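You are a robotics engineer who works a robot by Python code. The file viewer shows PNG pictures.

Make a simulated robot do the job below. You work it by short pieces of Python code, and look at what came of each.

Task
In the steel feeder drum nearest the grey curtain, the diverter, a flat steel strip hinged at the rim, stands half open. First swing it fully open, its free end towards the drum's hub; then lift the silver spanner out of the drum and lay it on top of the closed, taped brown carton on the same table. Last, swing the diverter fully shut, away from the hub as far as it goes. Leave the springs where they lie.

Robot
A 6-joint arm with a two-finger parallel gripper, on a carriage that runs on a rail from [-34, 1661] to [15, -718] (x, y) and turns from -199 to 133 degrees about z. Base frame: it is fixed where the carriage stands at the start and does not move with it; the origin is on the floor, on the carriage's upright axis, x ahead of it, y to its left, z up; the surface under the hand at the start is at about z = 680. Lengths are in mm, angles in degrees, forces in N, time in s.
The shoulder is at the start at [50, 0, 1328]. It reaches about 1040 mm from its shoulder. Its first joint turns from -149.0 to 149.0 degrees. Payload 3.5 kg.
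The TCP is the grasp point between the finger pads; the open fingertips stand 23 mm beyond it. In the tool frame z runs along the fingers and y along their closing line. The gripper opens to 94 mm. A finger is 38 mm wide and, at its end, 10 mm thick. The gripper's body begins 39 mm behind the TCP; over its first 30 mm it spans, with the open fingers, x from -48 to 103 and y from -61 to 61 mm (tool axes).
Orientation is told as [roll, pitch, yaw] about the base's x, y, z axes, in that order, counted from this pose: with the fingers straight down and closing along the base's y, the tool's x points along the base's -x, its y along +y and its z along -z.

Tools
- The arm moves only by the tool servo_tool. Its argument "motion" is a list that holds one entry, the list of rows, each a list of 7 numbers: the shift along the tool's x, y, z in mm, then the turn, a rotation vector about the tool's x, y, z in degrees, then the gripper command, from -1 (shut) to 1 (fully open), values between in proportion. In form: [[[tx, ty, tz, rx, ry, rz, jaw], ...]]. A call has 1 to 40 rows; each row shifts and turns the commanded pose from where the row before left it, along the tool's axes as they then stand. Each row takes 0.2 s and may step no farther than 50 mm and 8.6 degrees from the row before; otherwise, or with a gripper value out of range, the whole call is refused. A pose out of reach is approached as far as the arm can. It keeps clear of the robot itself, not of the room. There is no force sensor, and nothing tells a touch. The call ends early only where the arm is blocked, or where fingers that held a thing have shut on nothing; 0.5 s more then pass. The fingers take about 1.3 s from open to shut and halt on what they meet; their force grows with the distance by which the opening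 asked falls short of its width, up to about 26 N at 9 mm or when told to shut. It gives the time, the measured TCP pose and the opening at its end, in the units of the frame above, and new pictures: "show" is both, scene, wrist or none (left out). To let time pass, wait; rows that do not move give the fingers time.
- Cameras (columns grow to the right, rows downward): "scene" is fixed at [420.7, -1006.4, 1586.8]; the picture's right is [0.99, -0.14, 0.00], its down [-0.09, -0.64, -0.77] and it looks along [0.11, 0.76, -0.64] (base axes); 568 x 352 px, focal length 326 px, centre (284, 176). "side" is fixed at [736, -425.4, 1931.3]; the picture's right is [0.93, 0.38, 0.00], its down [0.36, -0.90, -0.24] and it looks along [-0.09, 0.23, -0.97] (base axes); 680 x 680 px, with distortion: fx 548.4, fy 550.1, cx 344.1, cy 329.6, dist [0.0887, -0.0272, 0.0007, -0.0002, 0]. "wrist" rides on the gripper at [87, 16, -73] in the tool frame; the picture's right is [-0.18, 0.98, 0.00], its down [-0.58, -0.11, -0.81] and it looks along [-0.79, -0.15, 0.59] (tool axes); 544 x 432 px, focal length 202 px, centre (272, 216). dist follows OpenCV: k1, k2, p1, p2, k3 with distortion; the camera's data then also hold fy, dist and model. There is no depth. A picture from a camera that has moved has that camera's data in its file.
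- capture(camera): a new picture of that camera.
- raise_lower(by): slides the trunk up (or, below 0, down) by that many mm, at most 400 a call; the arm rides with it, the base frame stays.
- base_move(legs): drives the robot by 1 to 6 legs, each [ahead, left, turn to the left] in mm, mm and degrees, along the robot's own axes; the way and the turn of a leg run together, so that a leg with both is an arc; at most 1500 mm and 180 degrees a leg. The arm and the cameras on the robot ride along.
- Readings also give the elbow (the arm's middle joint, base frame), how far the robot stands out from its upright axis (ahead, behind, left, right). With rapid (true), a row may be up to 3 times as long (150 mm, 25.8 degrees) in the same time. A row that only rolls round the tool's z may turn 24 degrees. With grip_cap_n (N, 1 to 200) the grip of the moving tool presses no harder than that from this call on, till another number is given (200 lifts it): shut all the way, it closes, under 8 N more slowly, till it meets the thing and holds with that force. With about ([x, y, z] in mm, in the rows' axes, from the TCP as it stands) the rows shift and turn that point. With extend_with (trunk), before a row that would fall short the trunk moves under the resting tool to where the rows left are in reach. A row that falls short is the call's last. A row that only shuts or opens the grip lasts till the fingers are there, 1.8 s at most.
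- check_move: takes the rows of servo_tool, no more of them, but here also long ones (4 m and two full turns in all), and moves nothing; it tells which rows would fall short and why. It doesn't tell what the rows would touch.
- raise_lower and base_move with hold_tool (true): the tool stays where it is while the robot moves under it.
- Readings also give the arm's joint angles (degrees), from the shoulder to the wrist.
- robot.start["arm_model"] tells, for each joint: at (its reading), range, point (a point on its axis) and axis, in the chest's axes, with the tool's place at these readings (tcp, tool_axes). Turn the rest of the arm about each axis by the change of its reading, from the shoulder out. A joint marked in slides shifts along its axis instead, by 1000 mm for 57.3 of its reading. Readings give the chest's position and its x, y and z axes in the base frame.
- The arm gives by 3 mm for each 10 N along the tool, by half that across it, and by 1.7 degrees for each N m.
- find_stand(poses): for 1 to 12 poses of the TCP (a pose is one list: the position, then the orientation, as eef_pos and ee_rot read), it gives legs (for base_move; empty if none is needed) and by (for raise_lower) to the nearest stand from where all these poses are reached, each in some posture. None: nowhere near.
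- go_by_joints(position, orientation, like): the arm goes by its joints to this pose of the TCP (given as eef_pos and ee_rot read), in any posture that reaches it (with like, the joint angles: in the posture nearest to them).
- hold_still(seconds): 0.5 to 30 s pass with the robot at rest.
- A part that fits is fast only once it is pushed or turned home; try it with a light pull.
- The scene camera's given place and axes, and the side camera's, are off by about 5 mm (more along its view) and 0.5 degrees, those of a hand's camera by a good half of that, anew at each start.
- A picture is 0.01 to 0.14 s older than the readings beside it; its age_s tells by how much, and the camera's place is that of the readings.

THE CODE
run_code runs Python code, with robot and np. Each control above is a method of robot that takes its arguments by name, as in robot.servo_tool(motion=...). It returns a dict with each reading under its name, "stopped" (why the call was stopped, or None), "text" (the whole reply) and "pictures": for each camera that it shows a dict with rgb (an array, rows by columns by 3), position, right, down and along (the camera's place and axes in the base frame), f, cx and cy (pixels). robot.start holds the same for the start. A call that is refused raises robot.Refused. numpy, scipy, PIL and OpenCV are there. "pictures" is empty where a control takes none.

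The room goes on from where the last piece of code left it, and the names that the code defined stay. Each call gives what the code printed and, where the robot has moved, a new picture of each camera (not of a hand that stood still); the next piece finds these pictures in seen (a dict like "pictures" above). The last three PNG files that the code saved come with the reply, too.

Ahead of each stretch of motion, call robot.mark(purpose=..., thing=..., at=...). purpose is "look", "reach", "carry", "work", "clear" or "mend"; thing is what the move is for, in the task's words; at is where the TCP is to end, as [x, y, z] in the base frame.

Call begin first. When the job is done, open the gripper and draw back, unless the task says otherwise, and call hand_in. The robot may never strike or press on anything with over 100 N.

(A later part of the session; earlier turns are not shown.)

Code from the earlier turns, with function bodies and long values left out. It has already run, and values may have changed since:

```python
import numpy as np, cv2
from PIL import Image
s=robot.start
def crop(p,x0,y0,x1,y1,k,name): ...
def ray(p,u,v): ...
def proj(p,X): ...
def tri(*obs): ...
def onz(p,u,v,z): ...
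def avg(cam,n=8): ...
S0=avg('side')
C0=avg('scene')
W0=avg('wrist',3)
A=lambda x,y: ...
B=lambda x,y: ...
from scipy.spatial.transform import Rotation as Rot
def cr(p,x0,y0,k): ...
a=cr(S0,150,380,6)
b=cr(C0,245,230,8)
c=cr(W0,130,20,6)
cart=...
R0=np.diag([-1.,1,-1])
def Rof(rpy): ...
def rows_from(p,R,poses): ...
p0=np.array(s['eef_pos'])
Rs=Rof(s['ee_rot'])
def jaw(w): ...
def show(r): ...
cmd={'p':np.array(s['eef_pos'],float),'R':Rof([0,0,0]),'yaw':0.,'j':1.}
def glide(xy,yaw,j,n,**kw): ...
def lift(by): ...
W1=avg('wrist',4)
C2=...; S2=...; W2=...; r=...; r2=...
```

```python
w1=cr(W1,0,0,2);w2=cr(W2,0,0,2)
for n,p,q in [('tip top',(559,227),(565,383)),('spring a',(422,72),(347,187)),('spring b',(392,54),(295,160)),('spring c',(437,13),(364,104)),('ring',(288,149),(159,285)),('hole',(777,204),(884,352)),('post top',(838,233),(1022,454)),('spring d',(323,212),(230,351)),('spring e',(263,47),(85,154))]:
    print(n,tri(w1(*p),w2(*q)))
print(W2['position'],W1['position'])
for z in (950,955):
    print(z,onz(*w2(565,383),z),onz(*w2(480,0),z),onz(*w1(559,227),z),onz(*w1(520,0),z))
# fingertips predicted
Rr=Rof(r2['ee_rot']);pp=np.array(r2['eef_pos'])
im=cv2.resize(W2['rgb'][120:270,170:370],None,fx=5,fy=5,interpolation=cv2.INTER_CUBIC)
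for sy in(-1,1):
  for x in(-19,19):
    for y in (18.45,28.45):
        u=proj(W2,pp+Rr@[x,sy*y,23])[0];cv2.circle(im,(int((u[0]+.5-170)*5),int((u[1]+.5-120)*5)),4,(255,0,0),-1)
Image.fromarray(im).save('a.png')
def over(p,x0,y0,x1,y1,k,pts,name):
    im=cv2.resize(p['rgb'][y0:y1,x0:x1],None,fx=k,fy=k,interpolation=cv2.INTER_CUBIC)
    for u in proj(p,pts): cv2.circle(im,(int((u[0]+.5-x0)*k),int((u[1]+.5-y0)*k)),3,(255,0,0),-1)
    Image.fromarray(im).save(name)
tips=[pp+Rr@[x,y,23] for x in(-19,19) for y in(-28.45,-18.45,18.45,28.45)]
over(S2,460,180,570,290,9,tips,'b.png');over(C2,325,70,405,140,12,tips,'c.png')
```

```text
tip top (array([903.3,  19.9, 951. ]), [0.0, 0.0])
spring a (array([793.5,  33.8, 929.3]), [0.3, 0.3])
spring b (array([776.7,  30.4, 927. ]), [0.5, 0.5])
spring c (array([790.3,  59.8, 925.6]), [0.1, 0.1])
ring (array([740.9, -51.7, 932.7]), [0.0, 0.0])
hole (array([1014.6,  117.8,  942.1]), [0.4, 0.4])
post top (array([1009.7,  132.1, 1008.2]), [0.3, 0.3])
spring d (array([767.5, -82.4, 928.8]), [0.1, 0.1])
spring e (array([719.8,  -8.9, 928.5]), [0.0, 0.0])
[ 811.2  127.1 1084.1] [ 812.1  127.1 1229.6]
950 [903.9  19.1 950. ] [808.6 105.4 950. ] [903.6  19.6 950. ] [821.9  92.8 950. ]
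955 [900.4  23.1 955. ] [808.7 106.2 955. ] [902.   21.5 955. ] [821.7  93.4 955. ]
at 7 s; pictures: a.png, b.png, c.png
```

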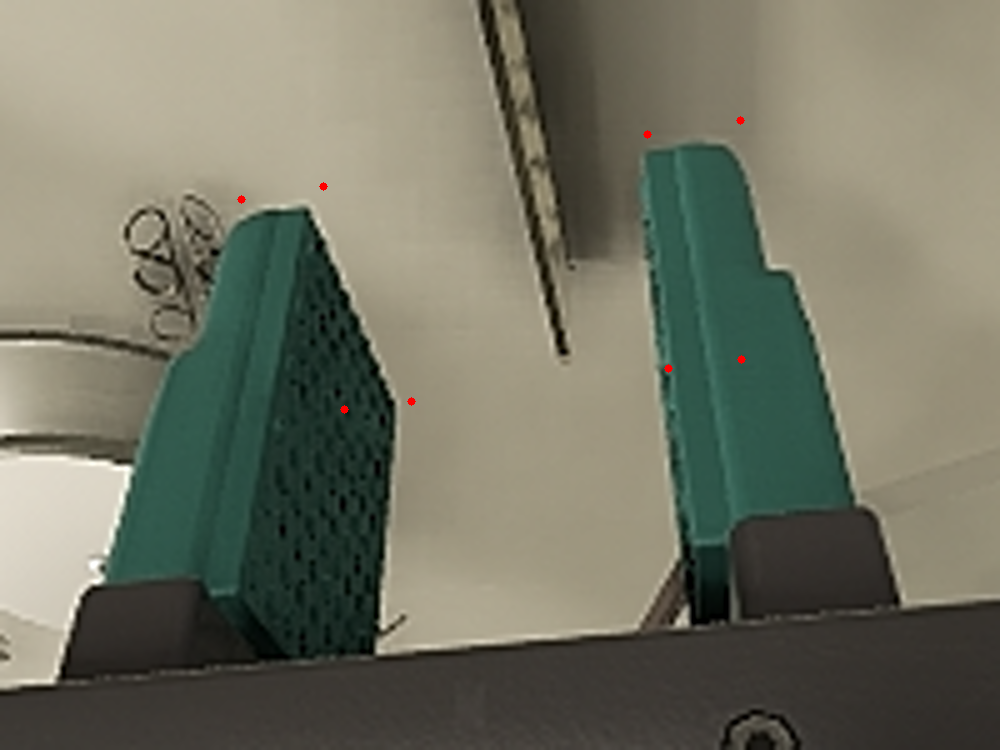

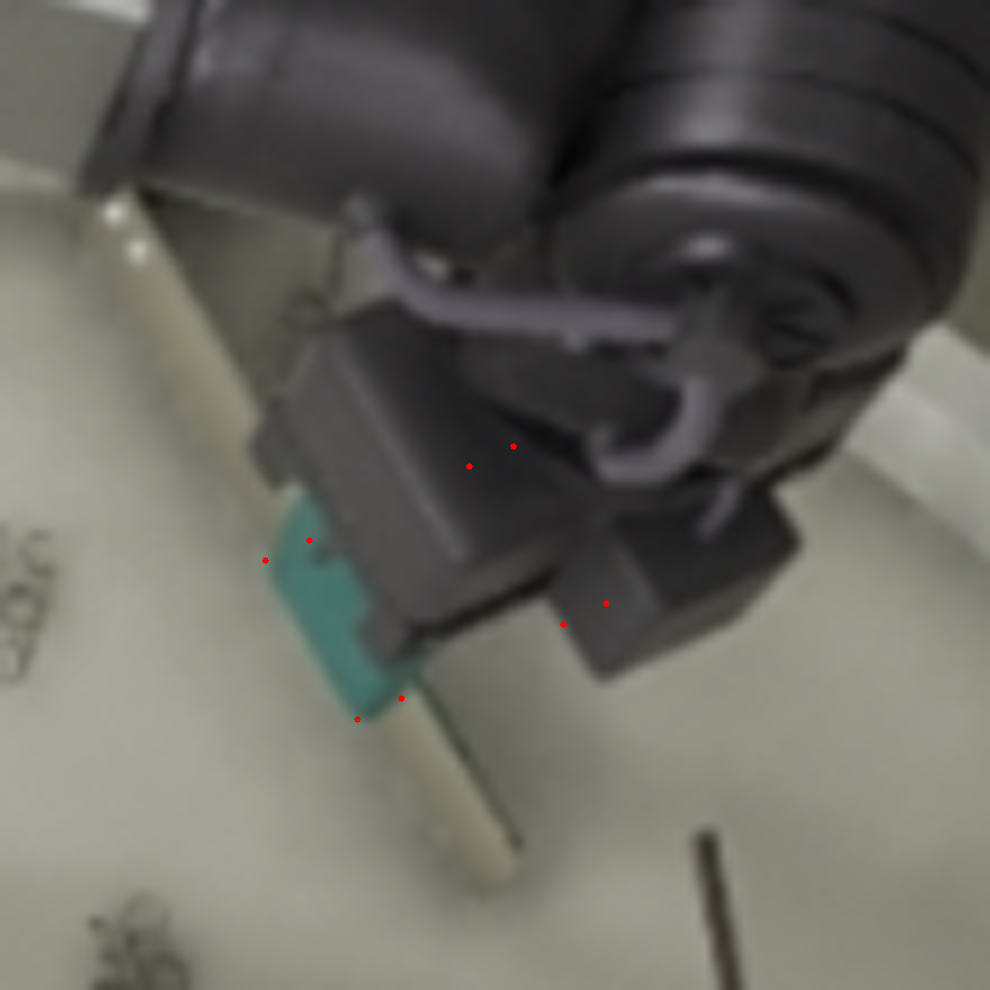

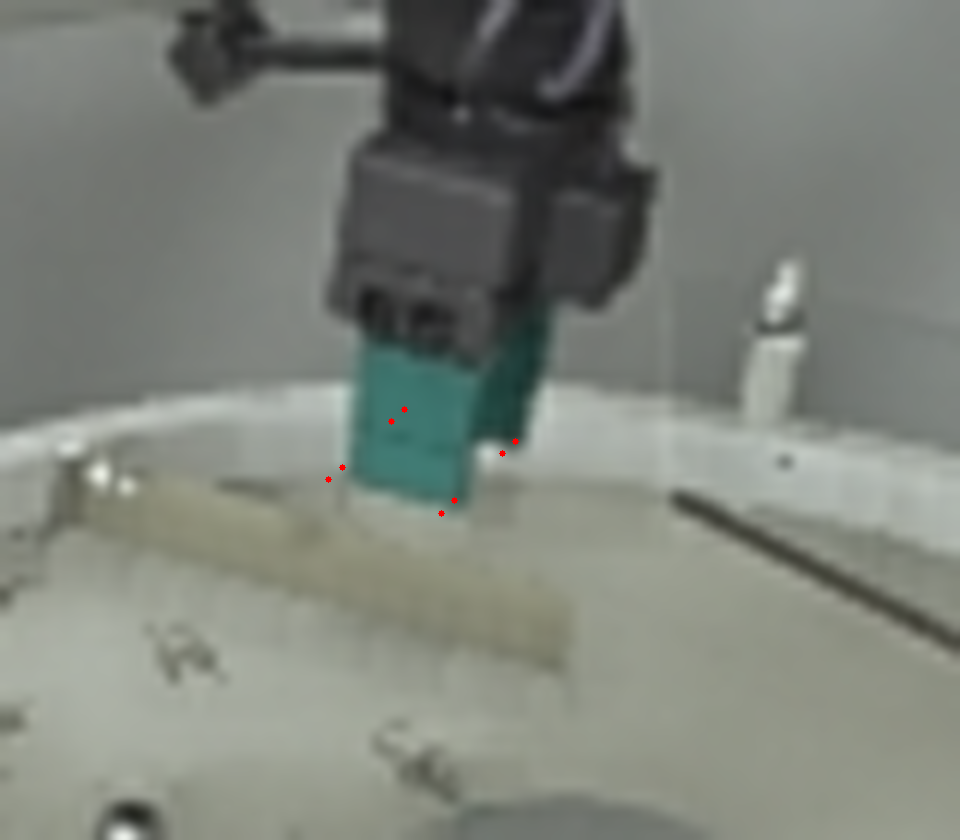

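```python
r=lift(-50)
r=robot.servo_tool(motion=[[[0,0,0,0,0,0,-1]]],grip_cap_n=8);show(r);cmd['j']=-1
rg=r;W3=avg('wrist',2)
RH=124.
H=np.array(r['eef_pos'])+Rof(r['ee_rot'])@[RH,0,0];print(H)
Hc=cmd['p']+cmd['R']@[RH,0,0]
def swing(d,n):
    # d: change of yaw in degrees, about the hinge
    r=robot.servo_tool(motion=[[[0,0,0,0,0,-d/n,cmd['j']]]*n],about=[RH,0,0])
    cmd['yaw']+=d;cmd['R']=Rof([0,0,cmd['yaw']]);z=cmd['p'][2];cmd['p']=Hc-cmd['R']@[RH,0,0];cmd['p'][2]=z
    e=cmd['R'].T@(np.array(r['eef_pos'])-cmd['p'])
    print(round(cmd['yaw'],1),'dev',e.round(1),r['ee_rot'],r['grip_width'],r['stopped'],r['clock'])
    return r,e
if r['stopped'] is None and r['grip_width']<6:
    robot.mark(purpose='work',thing='diverter',at=[829,29,961])
    r,e=swing(-12,6)
    W4=avg('wrist',2);crop(W3,0,0,544,432,2,'a.png');crop(W4,0,0,544,432,2,'b.png')
```

```text
{'stopped': None, 'clock': 8.0, 'eef_pos': [864.3, 56.8, 961.3], 'ee_rot': [-0.1, 0.0, -42.5], 'grip_width': 36.9, 'joint angles': [-4.0, 0.0, 12.4, 11.6, 0.0, -90.1, 46.5]}
{'stopped': None, 'clock': 10.8, 'eef_pos': [864.3, 57.6, 960.6], 'ee_rot': [0.0, 0.0, -42.5], 'grip_width': 2.8, 'joint angles': [-4.0, 0.0, 12.4, 11.6, 0.0, -90.0, 46.6]}
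[772.87761024 141.37318574 960.6       ]
-54.6 dev [0.6 1.2 0.2] [0.1, 0.0, -54.3] 3.2 None 12.3
at 12 s; pictures: scene, wrist, side, a.png, b.png
```

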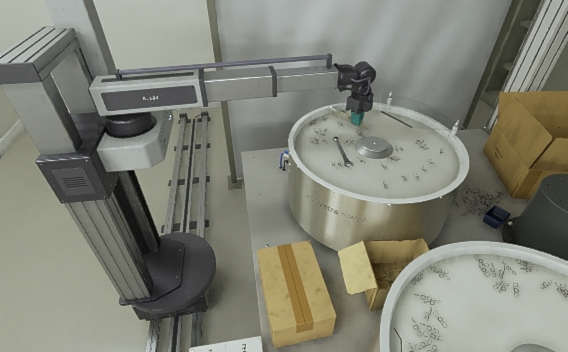

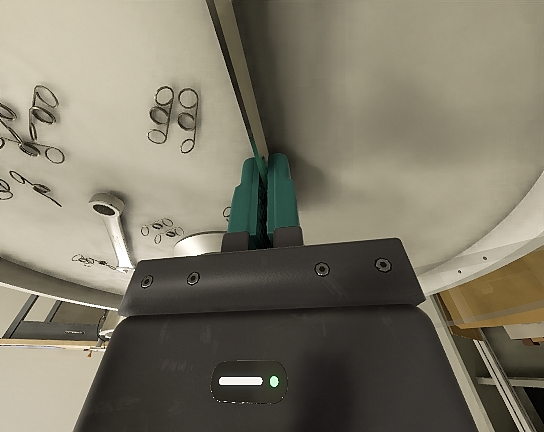

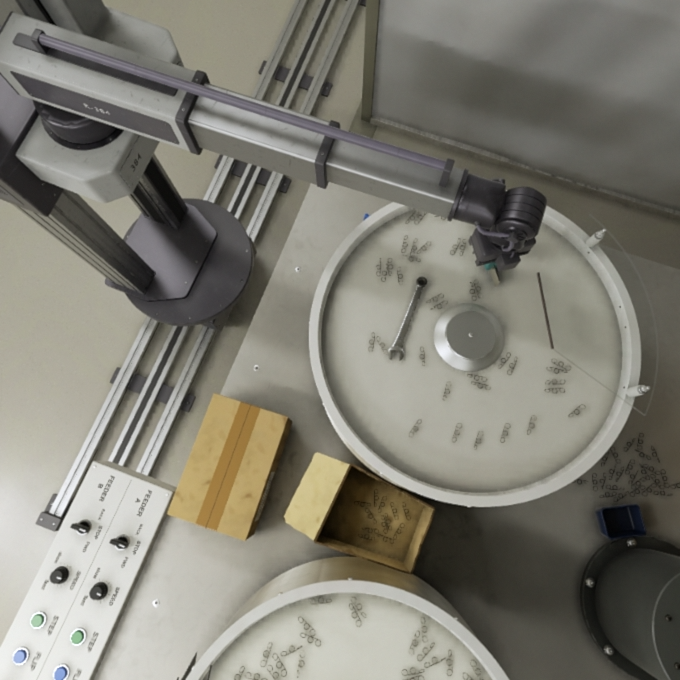

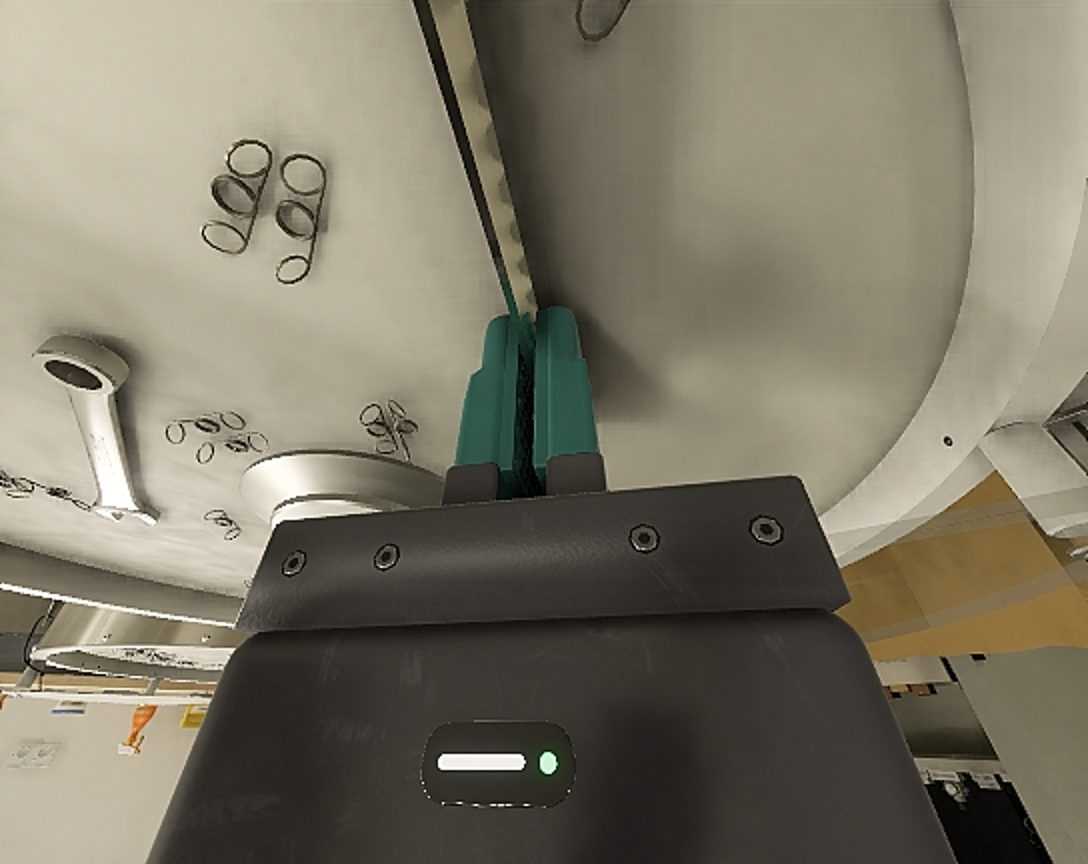

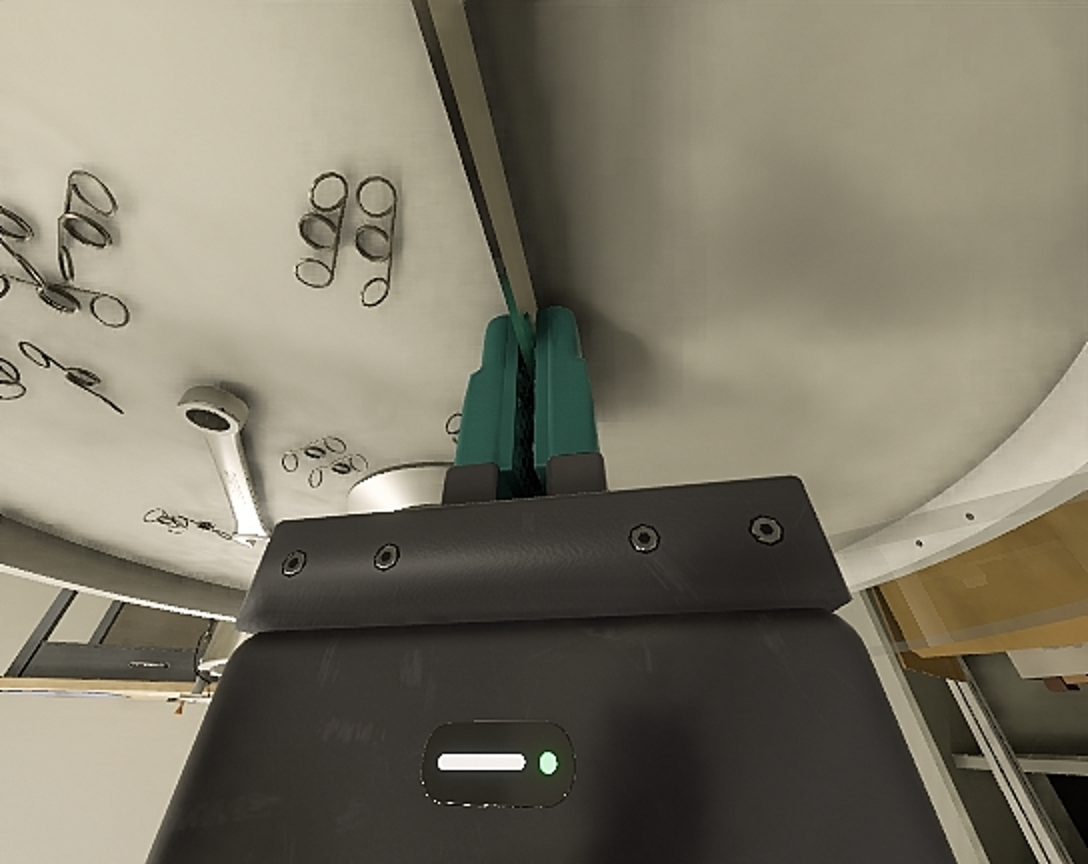

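```python
for i in range(8):
    r,e=swing(-2,1)
    if r['stopped'] or e[1]>2.6 or r['grip_width']>4.5: break
W5=avg('wrist',2);S5=avg('side',4)
crop(W5,0,0,544,432,2,'a.png');crop(S5,430,210,550,320,8,'b.png')
```

```text
-56.6 dev [0.8 5.5 0.5] [0.2, -0.1, -55.7] 4.1 None 13.1
at 13 s; pictures: scene, wrist, side, a.png, b.png
```

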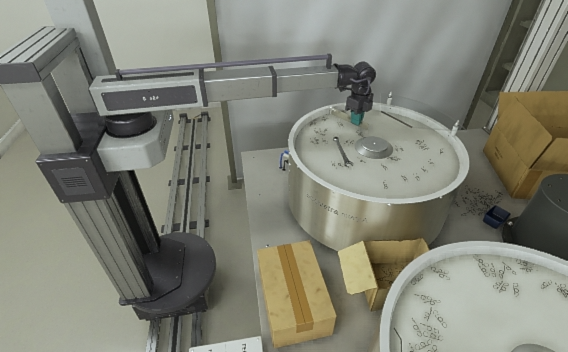

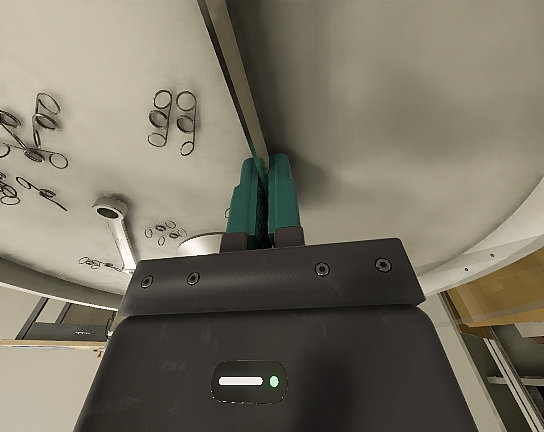

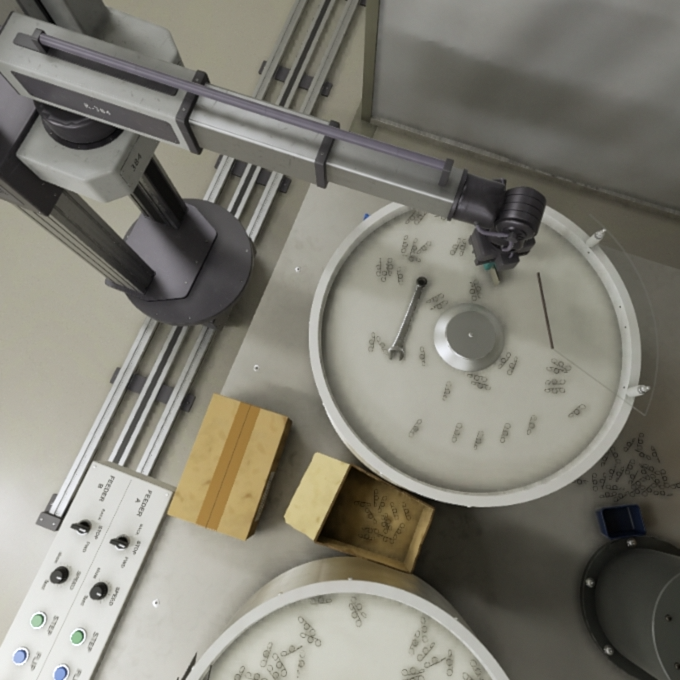

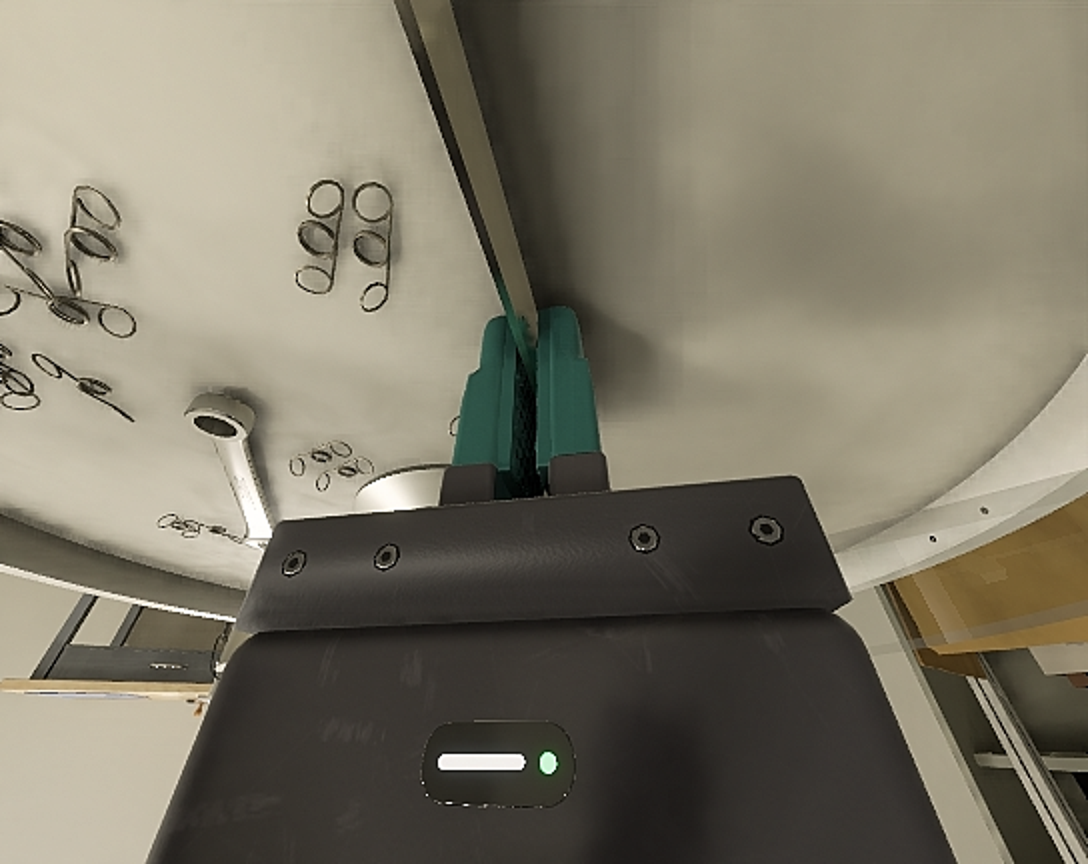

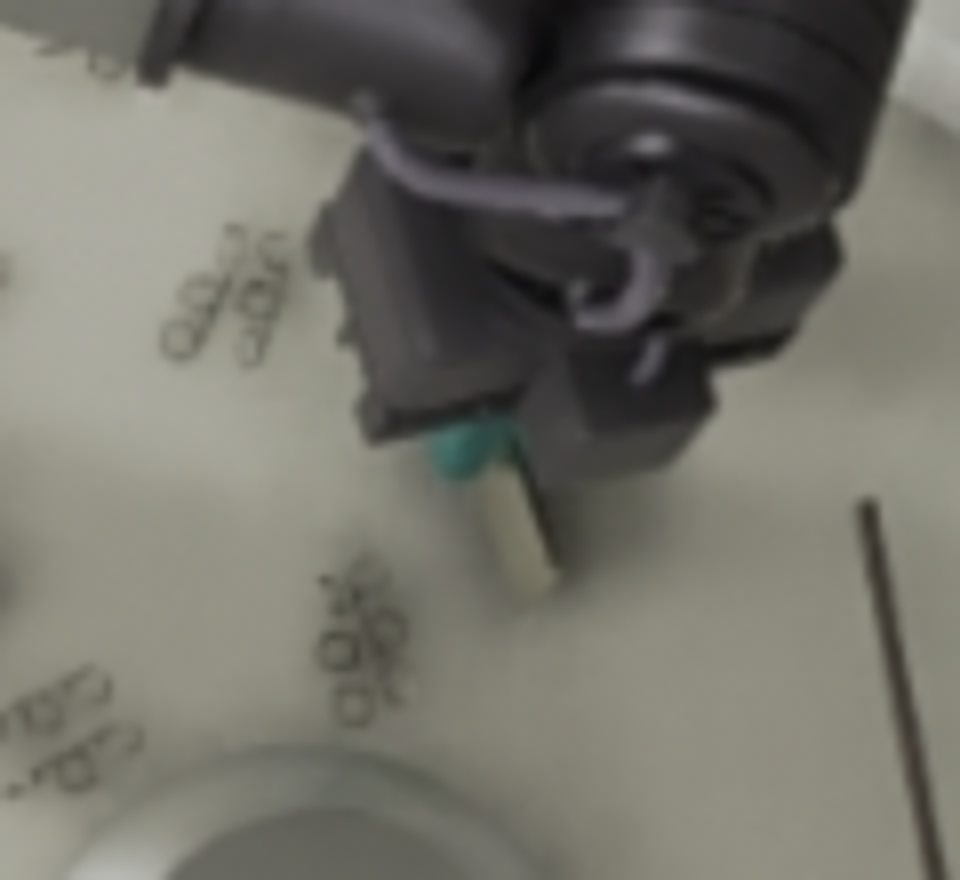

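```python
robot.mark(purpose='clear',thing='diverter',at=[float(cmd['p'][0]),float(cmd['p'][1]),1006])
r=robot.servo_tool(motion=[[[0,0,0,0,0,0,jaw(36)]]]);show(r);cmd['j']=jaw(36)
print('dev',(cmd['R'].T@(np.array(r['eef_pos'])-cmd['p'])).round(1))
W6=avg('wrist',2)
r=lift(45)
W7=avg('wrist',3)
crop(W6,0,0,544,432,2,'a.png');crop(W7,0,0,544,432,2,'b.png')
for n,p in [('ring',(159,285)),('jaw',(172,447)),('h1',(166,340)),('h2',(168,410)),('spr',(253,374)),('spr',(230,351))]: print(n,onz(*w2(*p),930))
sb=cr(S0,360,260,9)
for n,p in [('ring',(554,192)),('jaw',(327,850)),('h1',(512,300)),('h2',(362,700)),('spr',(640,445)),('spr',(600,378))]: print(n,onz(*sb(*p),930))
```

```text
{'stopped': None, 'clock': 13.9, 'eef_pos': [841.9, 35.6, 961.8], 'ee_rot': [-0.1, 0.2, -56.6], 'grip_width': 35.8, 'joint angles': [-2.6, 0.0, 11.7, 10.9, 0.1, -90.1, 59.2]}
dev [-0.7 -1.3 -0.1]
{'stopped': None, 'clock': 15.0, 'eef_pos': [843.0, 36.7, 1006.6], 'ee_rot': [-0.1, 0.2, -56.6], 'grip_width': 35.8, 'joint angles': [-2.6, 0.0, 11.7, 10.9, 0.1, -90.1, 59.2]}
ring [739.6 -54.9 930. ]
jaw [ 744.7 -205.9  930. ]
h1 [741.9 -91.3 930. ]
h2 [ 742.6 -158.2  930. ]
spr [779.3 -92.6 930. ]
spr [767.8 -80.7 930. ]
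ring [742.2 -46.6 930. ]
jaw [ 748.  -198.5  930. ]
h1 [742.3 -72.6 930. ]
h2 [ 743.5 -166.   930. ]
spr [778.3 -92.5 930. ]
spr [765.5 -81.8 930. ]
at 15 s; pictures: scene, wrist, side, a.png, b.png
```

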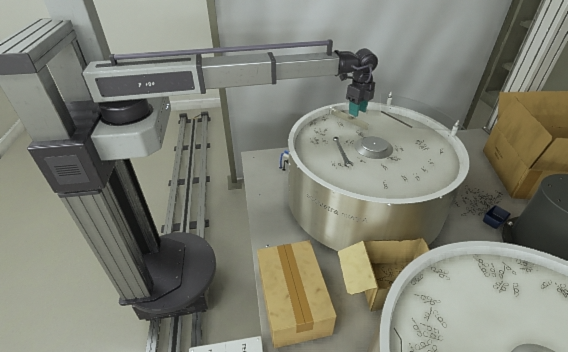

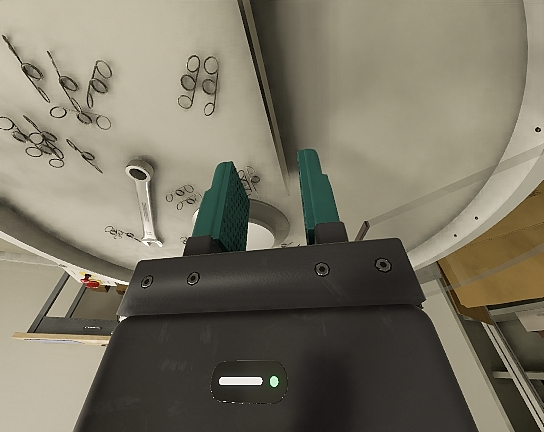

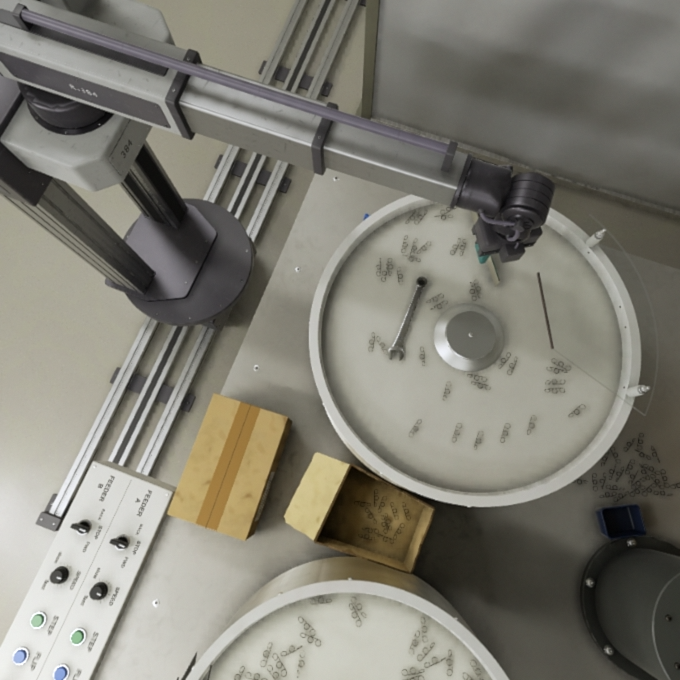

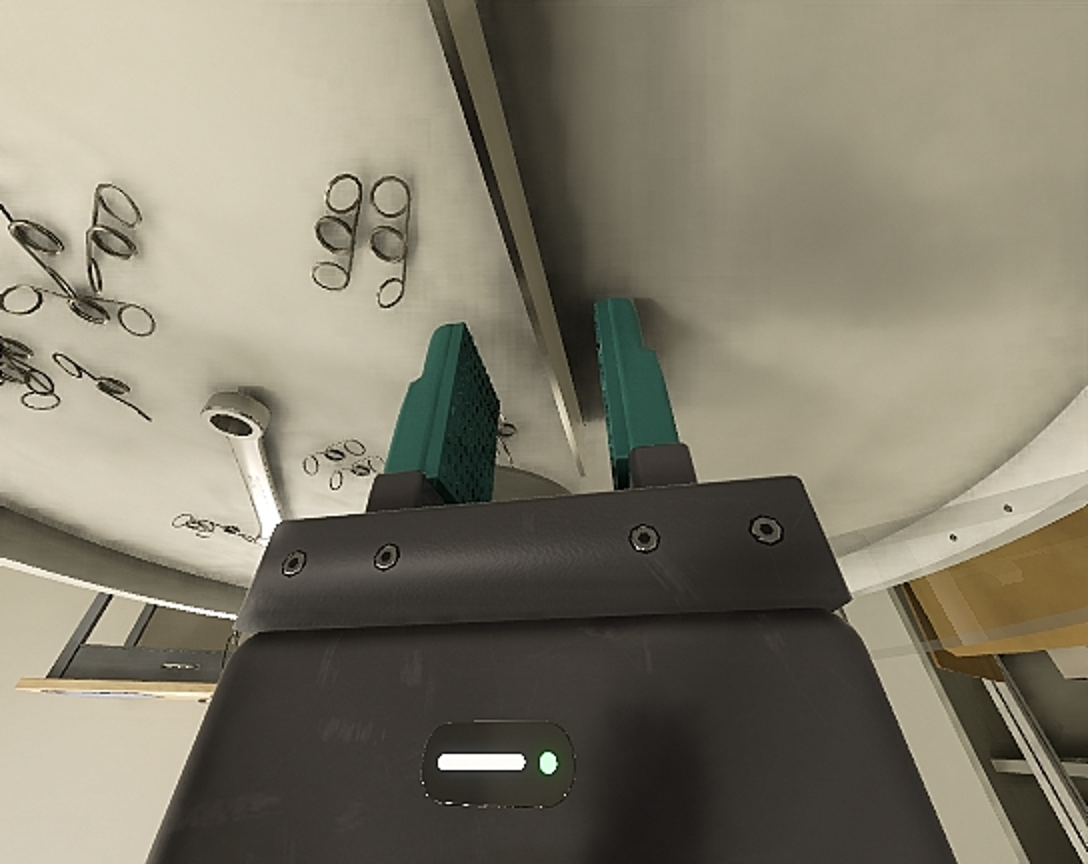

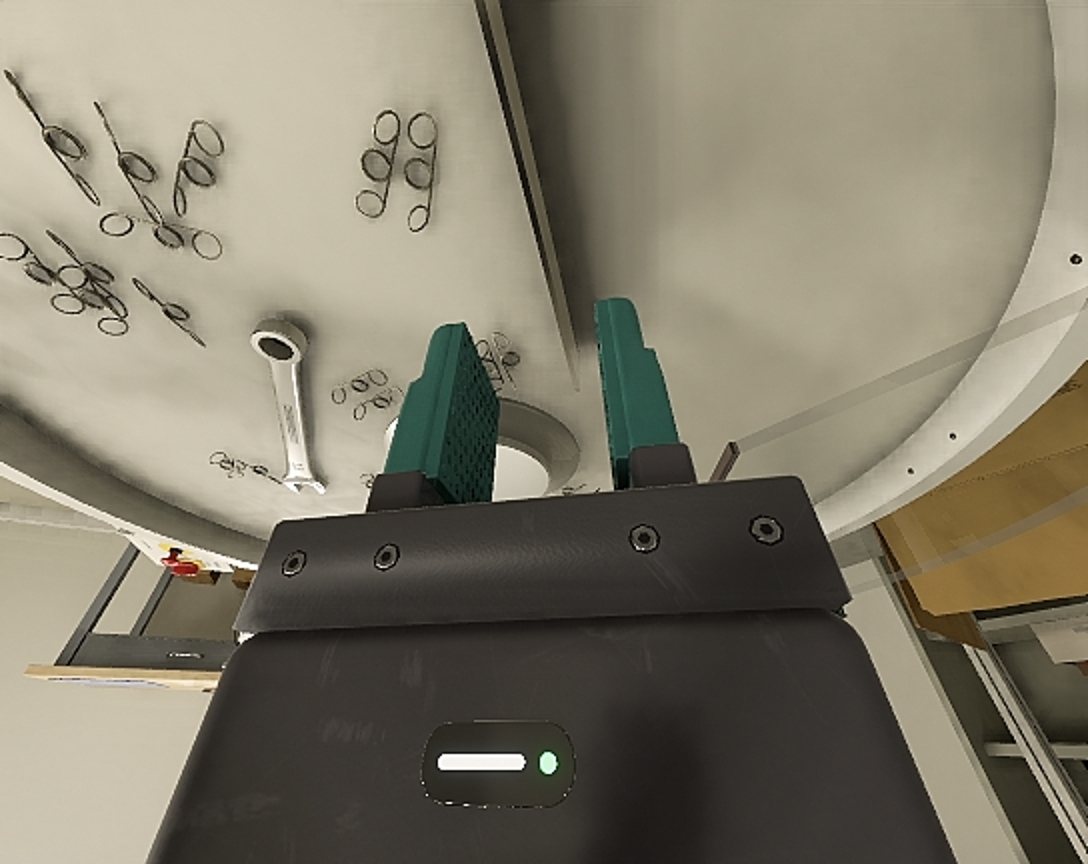

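```python
w7=cr(W7,0,0,2)
pa,pb=onz(*w7(479,0),951),onz(*w7(577,392),951);print(pa,pb,np.degrees(np.arctan2(*(pb-pa)[1::-1])))
S7=avg('side',4)
robot.mark(purpose='reach',thing='silver spanner',at=[744,-124,950])
r=glide([744,-124],-88,jaw(36),9)
W8=avg('wrist',4);r8=r;crop(W8,0,0,544,432,2,'a.png');crop(W8,170,0,370,260,4,'b.png')
```

```text
[799.8  98.4 951. ] [876.1  -6.6 951. ] -53.99534500367923
{'stopped': None, 'clock': 17.2, 'eef_pos': [744.4, -126.0, 1005.6], 'ee_rot': [-0.2, -0.2, -87.9], 'grip_width': 35.8, 'joint angles': [10.2, 0.0, 9.1, 8.4, -0.1, -90.2, 77.7]}
at 17 s; pictures: scene, wrist, side, a.png, b.png
```

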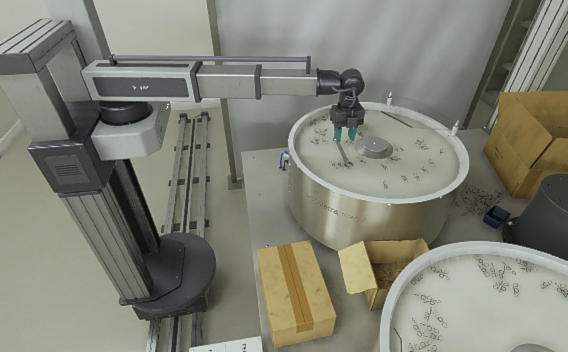

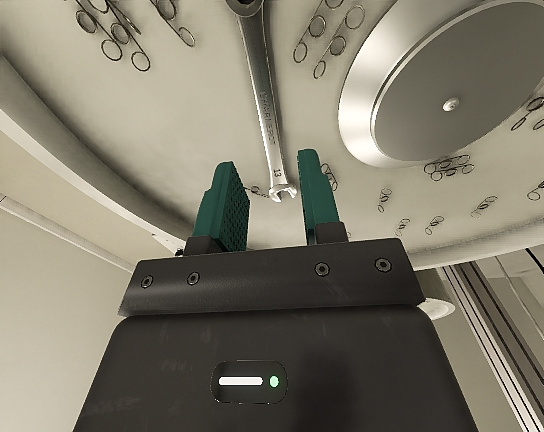

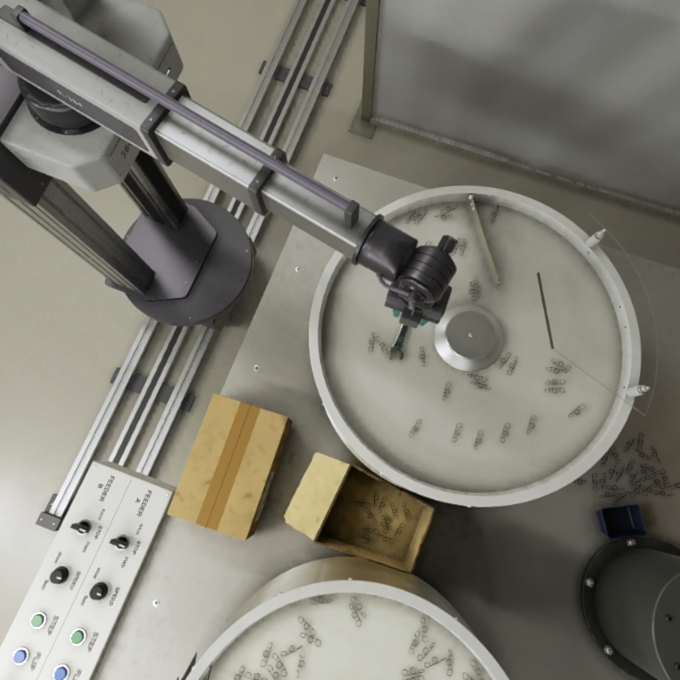

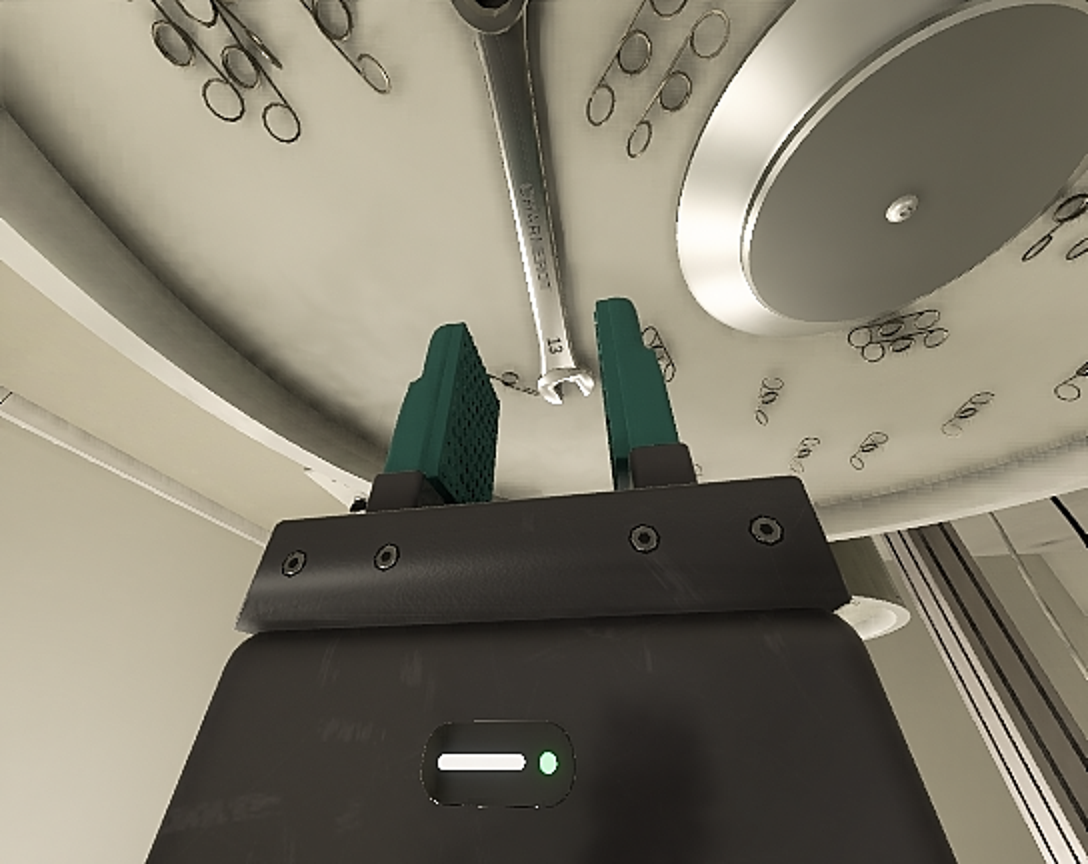

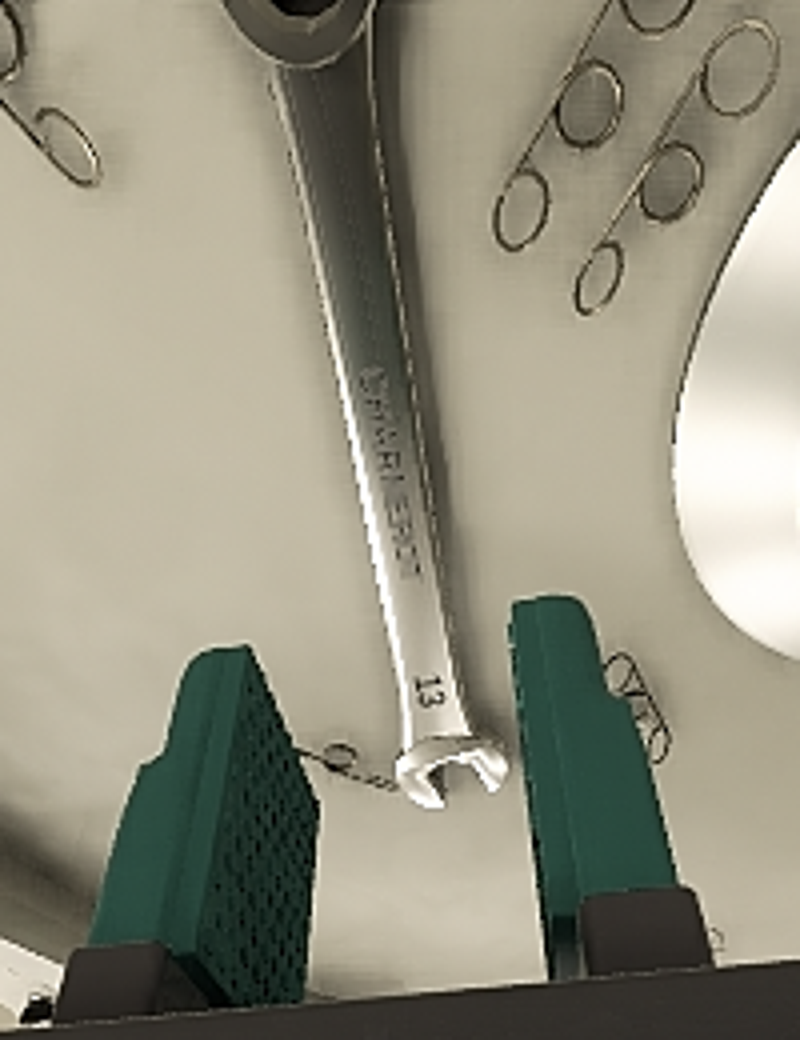

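```python
w8=cr(W8,0,0,2);w6=cr(W6,0,0,2);w3=cr(W3,0,0,2);w4=cr(W4,0,0,2)
obs={'spr d':[w1(323,212),w2(230,351),w7(339,394),w8(600,105),w3(175,433),w6(310,465),w4(290,461)],
'spr f':[w1(335,233),w2(252,374),w7(360,412),w8(639,139),w3(205,453),w6(336,480)],
'coil':[w2(259,344),w7(360,384),w8(635,52),w3(206,425)],
'13':[w1(264,283),w2(170,423),w7(298,467),w8(555,346)],
'text':[w2(166,373),w7(292,424),w8(535,237)],
'hub':[w1(421,321),w8(902,208)],
'a':[w1(422,72),w2(347,187),w7(419,217),w3(292,269),w4(374,291),w6(390,293)],
'b':[w1(392,54),w2(295,160),w7(370,203),w3(224,237),w4(313,272),w6(330,275)],
'c':[w1(437,13),w2(364,104),w7(422,130),w3(303,174),w4(376,196),w6(390,196)],
'e':[w1(263,47),w2(85,154),w7(206,244),w4(109,310),w6(136,319)],
'ring':[w1(288,149),w2(159,285),w7(275,347),w3(74,373),w4(208,418),w6(228,422)]}
for k,o in obs.items(): print(k,tri(*o))
wb=cr(W8,170,0,4)
for z in (930,):
    print([onz(*wb(*p),z) for p in [(300,215),(392,205),(350,440),(426,430),(402,690),(459,682)]])
crop(W8,180,135,360,265,6,'a.png')
crop(W3,0,150,130,280,8,'b.png')
crop(W0,130,125,440,275,3,'c.png')
```

```text
spr d (array([767.7, -79.8, 931.4]), [0.7, 0.6, 1.1, 1.8, 1.2, 0.2, 1.4])
spr f (array([779.1, -90.4, 931.4]), [0.8, 0.2, 0.3, 1.7, 1.0, 0.5])
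coil (array([777.6, -69.9, 927.9]), [0.8, 0.4, 1.3, 1.2])
13 (array([ 742.7, -170.2,  931.5]), [0.4, 1.6, 0.3, 1.9])
text (array([ 742.2, -115.1,  932.9]), [0.9, 0.8, 1.7])
hub (array([ 860. , -117. ,  944.6]), [0.7, 0.7])
a (array([793.8,  35.2, 932.6]), [0.5, 0.6, 0.8, 0.9, 1.5, 0.5])
b (array([776.8,  31.3, 928.9]), [0.8, 0.4, 0.9, 0.9, 1.6, 0.7])
c (array([790.6,  61. , 929.9]), [0.3, 0.6, 1.0, 1.0, 1.5, 0.7])
e (array([720.6,  -7.4, 930.9]), [0.4, 0.6, 0.7, 1.4, 0.9])
ring (array([741.6, -49.3, 935.7]), [0.5, 0.9, 0.7, 1.1, 1.6, 1.1])
[array([733.7, -75.3, 930. ]), array([747.4, -76.2, 930. ]), array([ 734.2, -108.8,  930. ]), array([ 748.1, -109. ,  930. ]), array([ 734.3, -168.8,  930. ]), array([ 748.1, -168.3,  930. ])]
at 17 s; pictures: a.png, b.png, c.png
```

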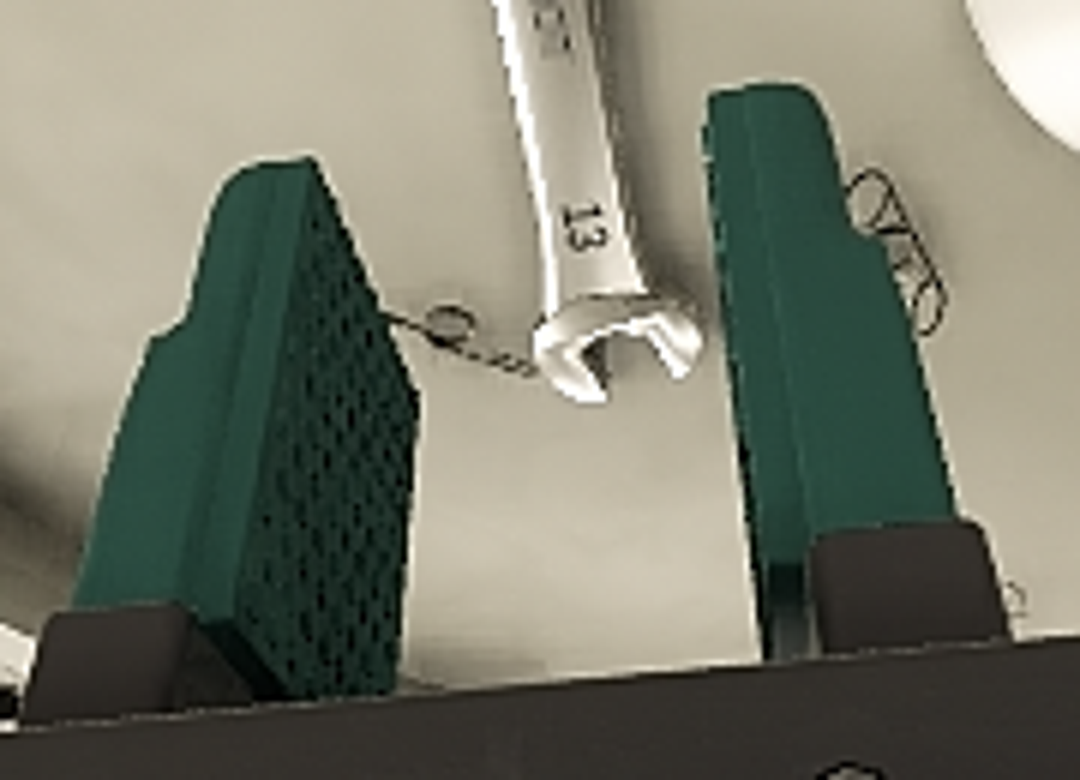

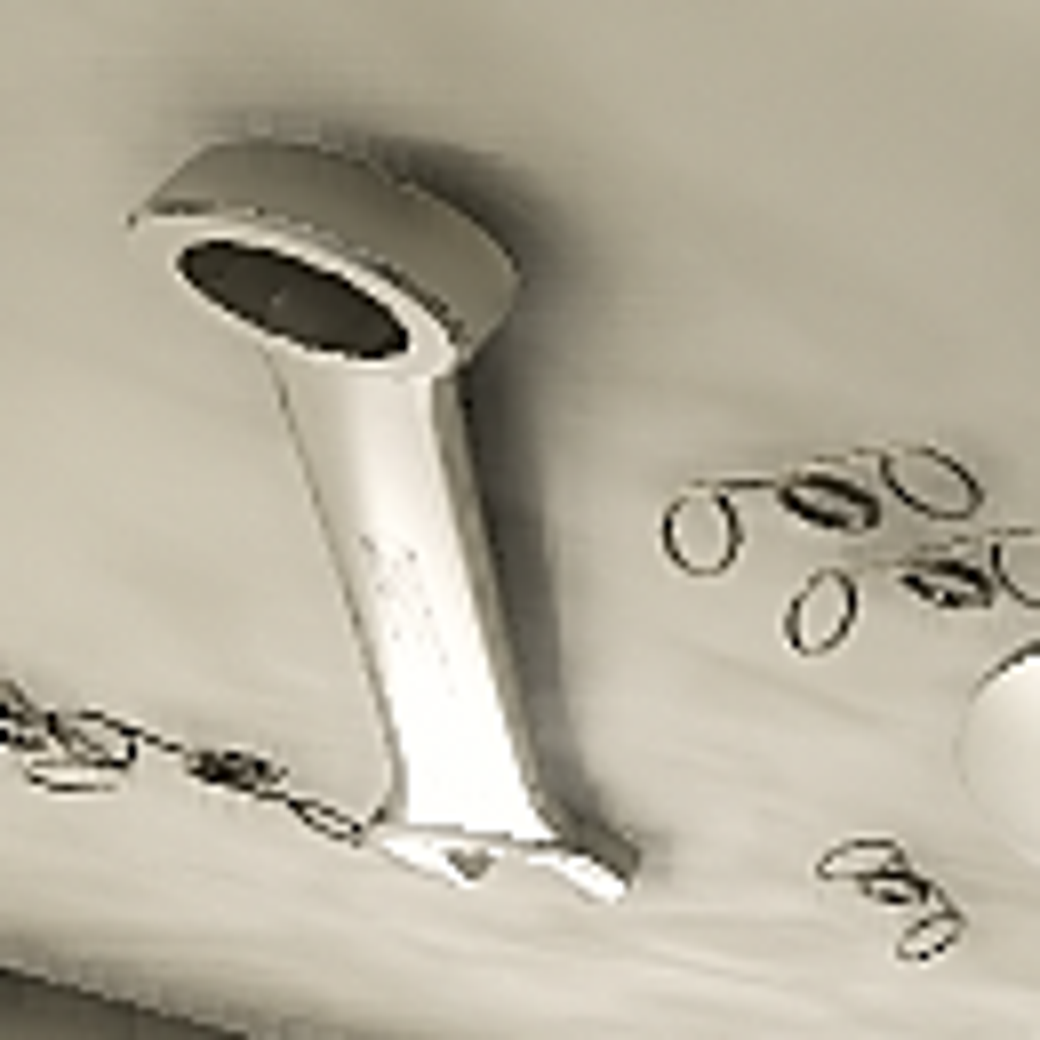

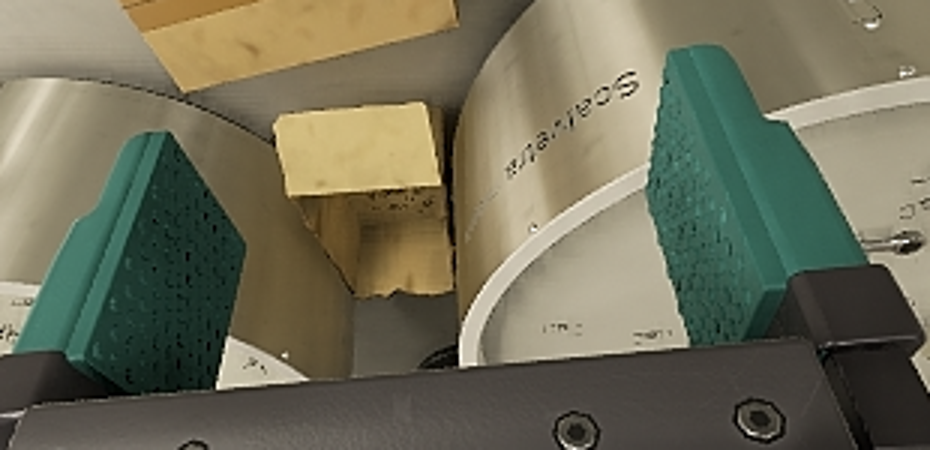

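```python
from scipy.optimize import least_squares
def corr(p,x):
    M=np.stack([p['right'],p['down'],p['along']],1)
    M2=M@Rot.from_rotvec(x[3:6],degrees=True).as_matrix()
    q=dict(p);q.update(position=p['position']+M@x[:3],right=M2[:,0],down=M2[:,1],along=M2[:,2]);return q
fa=cr(W8,180,135,6);fc=cr(W0,130,125,3)
def T(r,v): return np.array(r['eef_pos'])+Rof(r['ee_rot'])@np.array(v,float)
fing=[(fa(312,157),T(r8,[18.7,-18.2,22.7])),(fa(420,398),T(r8,[-18.7,-17.9,22.7])),(fa(710,92),T(r8,[18.7,18.2,22.7])),(fc(167,131),T(s,[18.7,-47.3,22.7])),(fc(246,243),T(s,[-18.7,-47,22.7])),(fc(668,51),T(s,[18.7,47.3,22.7])),(fc(645,190),T(s,[-18.7,47,22.7]))]
keys=list(obs);X0=np.concatenate([tri(*obs[k])[0] for k in keys])
def res(x):
    o=[x[:3]/3,x[3:6]/.3]
    for i,k in enumerate(keys):
        for p,u,v in obs[k]: o.append((proj(corr(p,x),x[6+3*i:9+3*i])[0]-[u,v])/.7)
    for (p,u,v),X in fing: o.append((proj(corr(p,x),X)[0]-[u,v])/1.)
    return np.concatenate(o)
sol=least_squares(res,np.concatenate([np.zeros(6),X0]));xc=sol.x[:6]
print(xc.round(2),np.sqrt(np.mean(sol.fun**2)),sol.fun[-14:].round(1))
for i,k in enumerate(keys): print(k,sol.x[6+3*i:9+3*i].round(1))
W8c=corr(W8,xc);wb=cr(W8c,170,0,4)
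print([onz(*wb(*p),930) for p in [(300,215),(392,205),(350,440),(426,430),(402,690),(459,682),(585,314),(512,250)]])
# hub base edge lies on the floor: fit a level circle to it
W1c,W2c,W7c=[corr(w,xc) for w in(W1,W2,W7)]
edge=[cr(W8c,0,0,2)(*p) for p in[(677,235),(690,165),(730,80),(790,5),(700,305),(760,334)]]+[cr(W1c,0,0,2)(*p) for p in[(345,283),(365,246),(405,236),(460,254),(497,305)]]+[cr(W2c,0,0,2)(*p) for p in[(278,412),(300,382),(350,373),(400,379)]]+[cr(W7c,0,0,2)(*p) for p in[(510,400),(555,421),(580,455)]]
def rs(x):
    o=[]
    for p,u,v in edge:
        a,d=ray(p,u,v);q=a+d*(x[2]-a[2])/d[2];o.append(np.hypot(q[0]-x[0],q[1]-x[1])-x[3])
    return o
so=least_squares(rs,[860,-117,926,65]);print(so.x.round(1),so.fun.round(1))
```

```text
[ 3.   -2.   -0.81 -0.18 -0.03  0.09] 1.1655468179871262 [ 1.  -1.2  1.  -0.1 -2.5 -0.4  1.7 -0.2  1.8  0.9 -0.5  0.4 -0.4  2.3]
spr d [769.5 -78.4 929.8]
spr f [781.  -88.8 930.1]
coil [779.5 -68.9 926.2]
13 [ 744.5 -169.   930.1]
text [ 744.  -114.2  931. ]
hub [ 862.  -115.   944.6]
a [795.7  38.  931.6]
b [778.6  33.8 927.4]
c [792.6  63.7 928.7]
e [722.9  -4.3 930.3]
ring [743.5 -46.4 934.8]
[array([737.1, -74.2, 930. ]), array([750.8, -75. , 930. ]), array([ 737.6, -107.4,  930. ]), array([ 751.4, -107.7,  930. ]), array([ 737.5, -167.2,  930. ]), array([ 751.3, -166.8,  930. ]), array([779.1, -93.5, 930. ]), array([767.9, -83.1, 930. ])]
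[ 862.6 -117.5  924.    66.5] [-1.  -1.   0.   0.1 -0.1  0.3  0.   0.4 -0.1 -0.6 -0.9  0.1  0.8  0.5
  1.2 -0.1 -1.2  1.4]
at 17 s; pictures: none, as the robot has not moved
```

```python
r=lift(-57)
r=robot.servo_tool(motion=[[[0,0,0,0,0,0,-1]]],grip_cap_n=200);show(r);cmd['j']=-1;r9=r
W9=avg('wrist',2);crop(W9,140,0,400,280,4,'a.png')
```

```text
{'stopped': 'the arm was blocked; the commanded pose is now the measured one', 'clock': 18.7, 'eef_pos': [745.6, -125.8, 948.6], 'ee_rot': [-0.2, -0.1, -87.8], 'grip_width': 35.9, 'joint angles': [10.2, 0.0, 9.2, 8.4, -0.2, -90.2, 77.7]}
{'stopped': None, 'clock': 19.6, 'eef_pos': [745.6, -125.7, 948.7], 'ee_rot': [-0.2, -0.1, -87.8], 'grip_width': 13.2, 'joint angles': [10.2, 0.0, 9.2, 8.4, -0.1, -90.2, 77.7]}
at 20 s; pictures: scene, wrist, side, a.png
```

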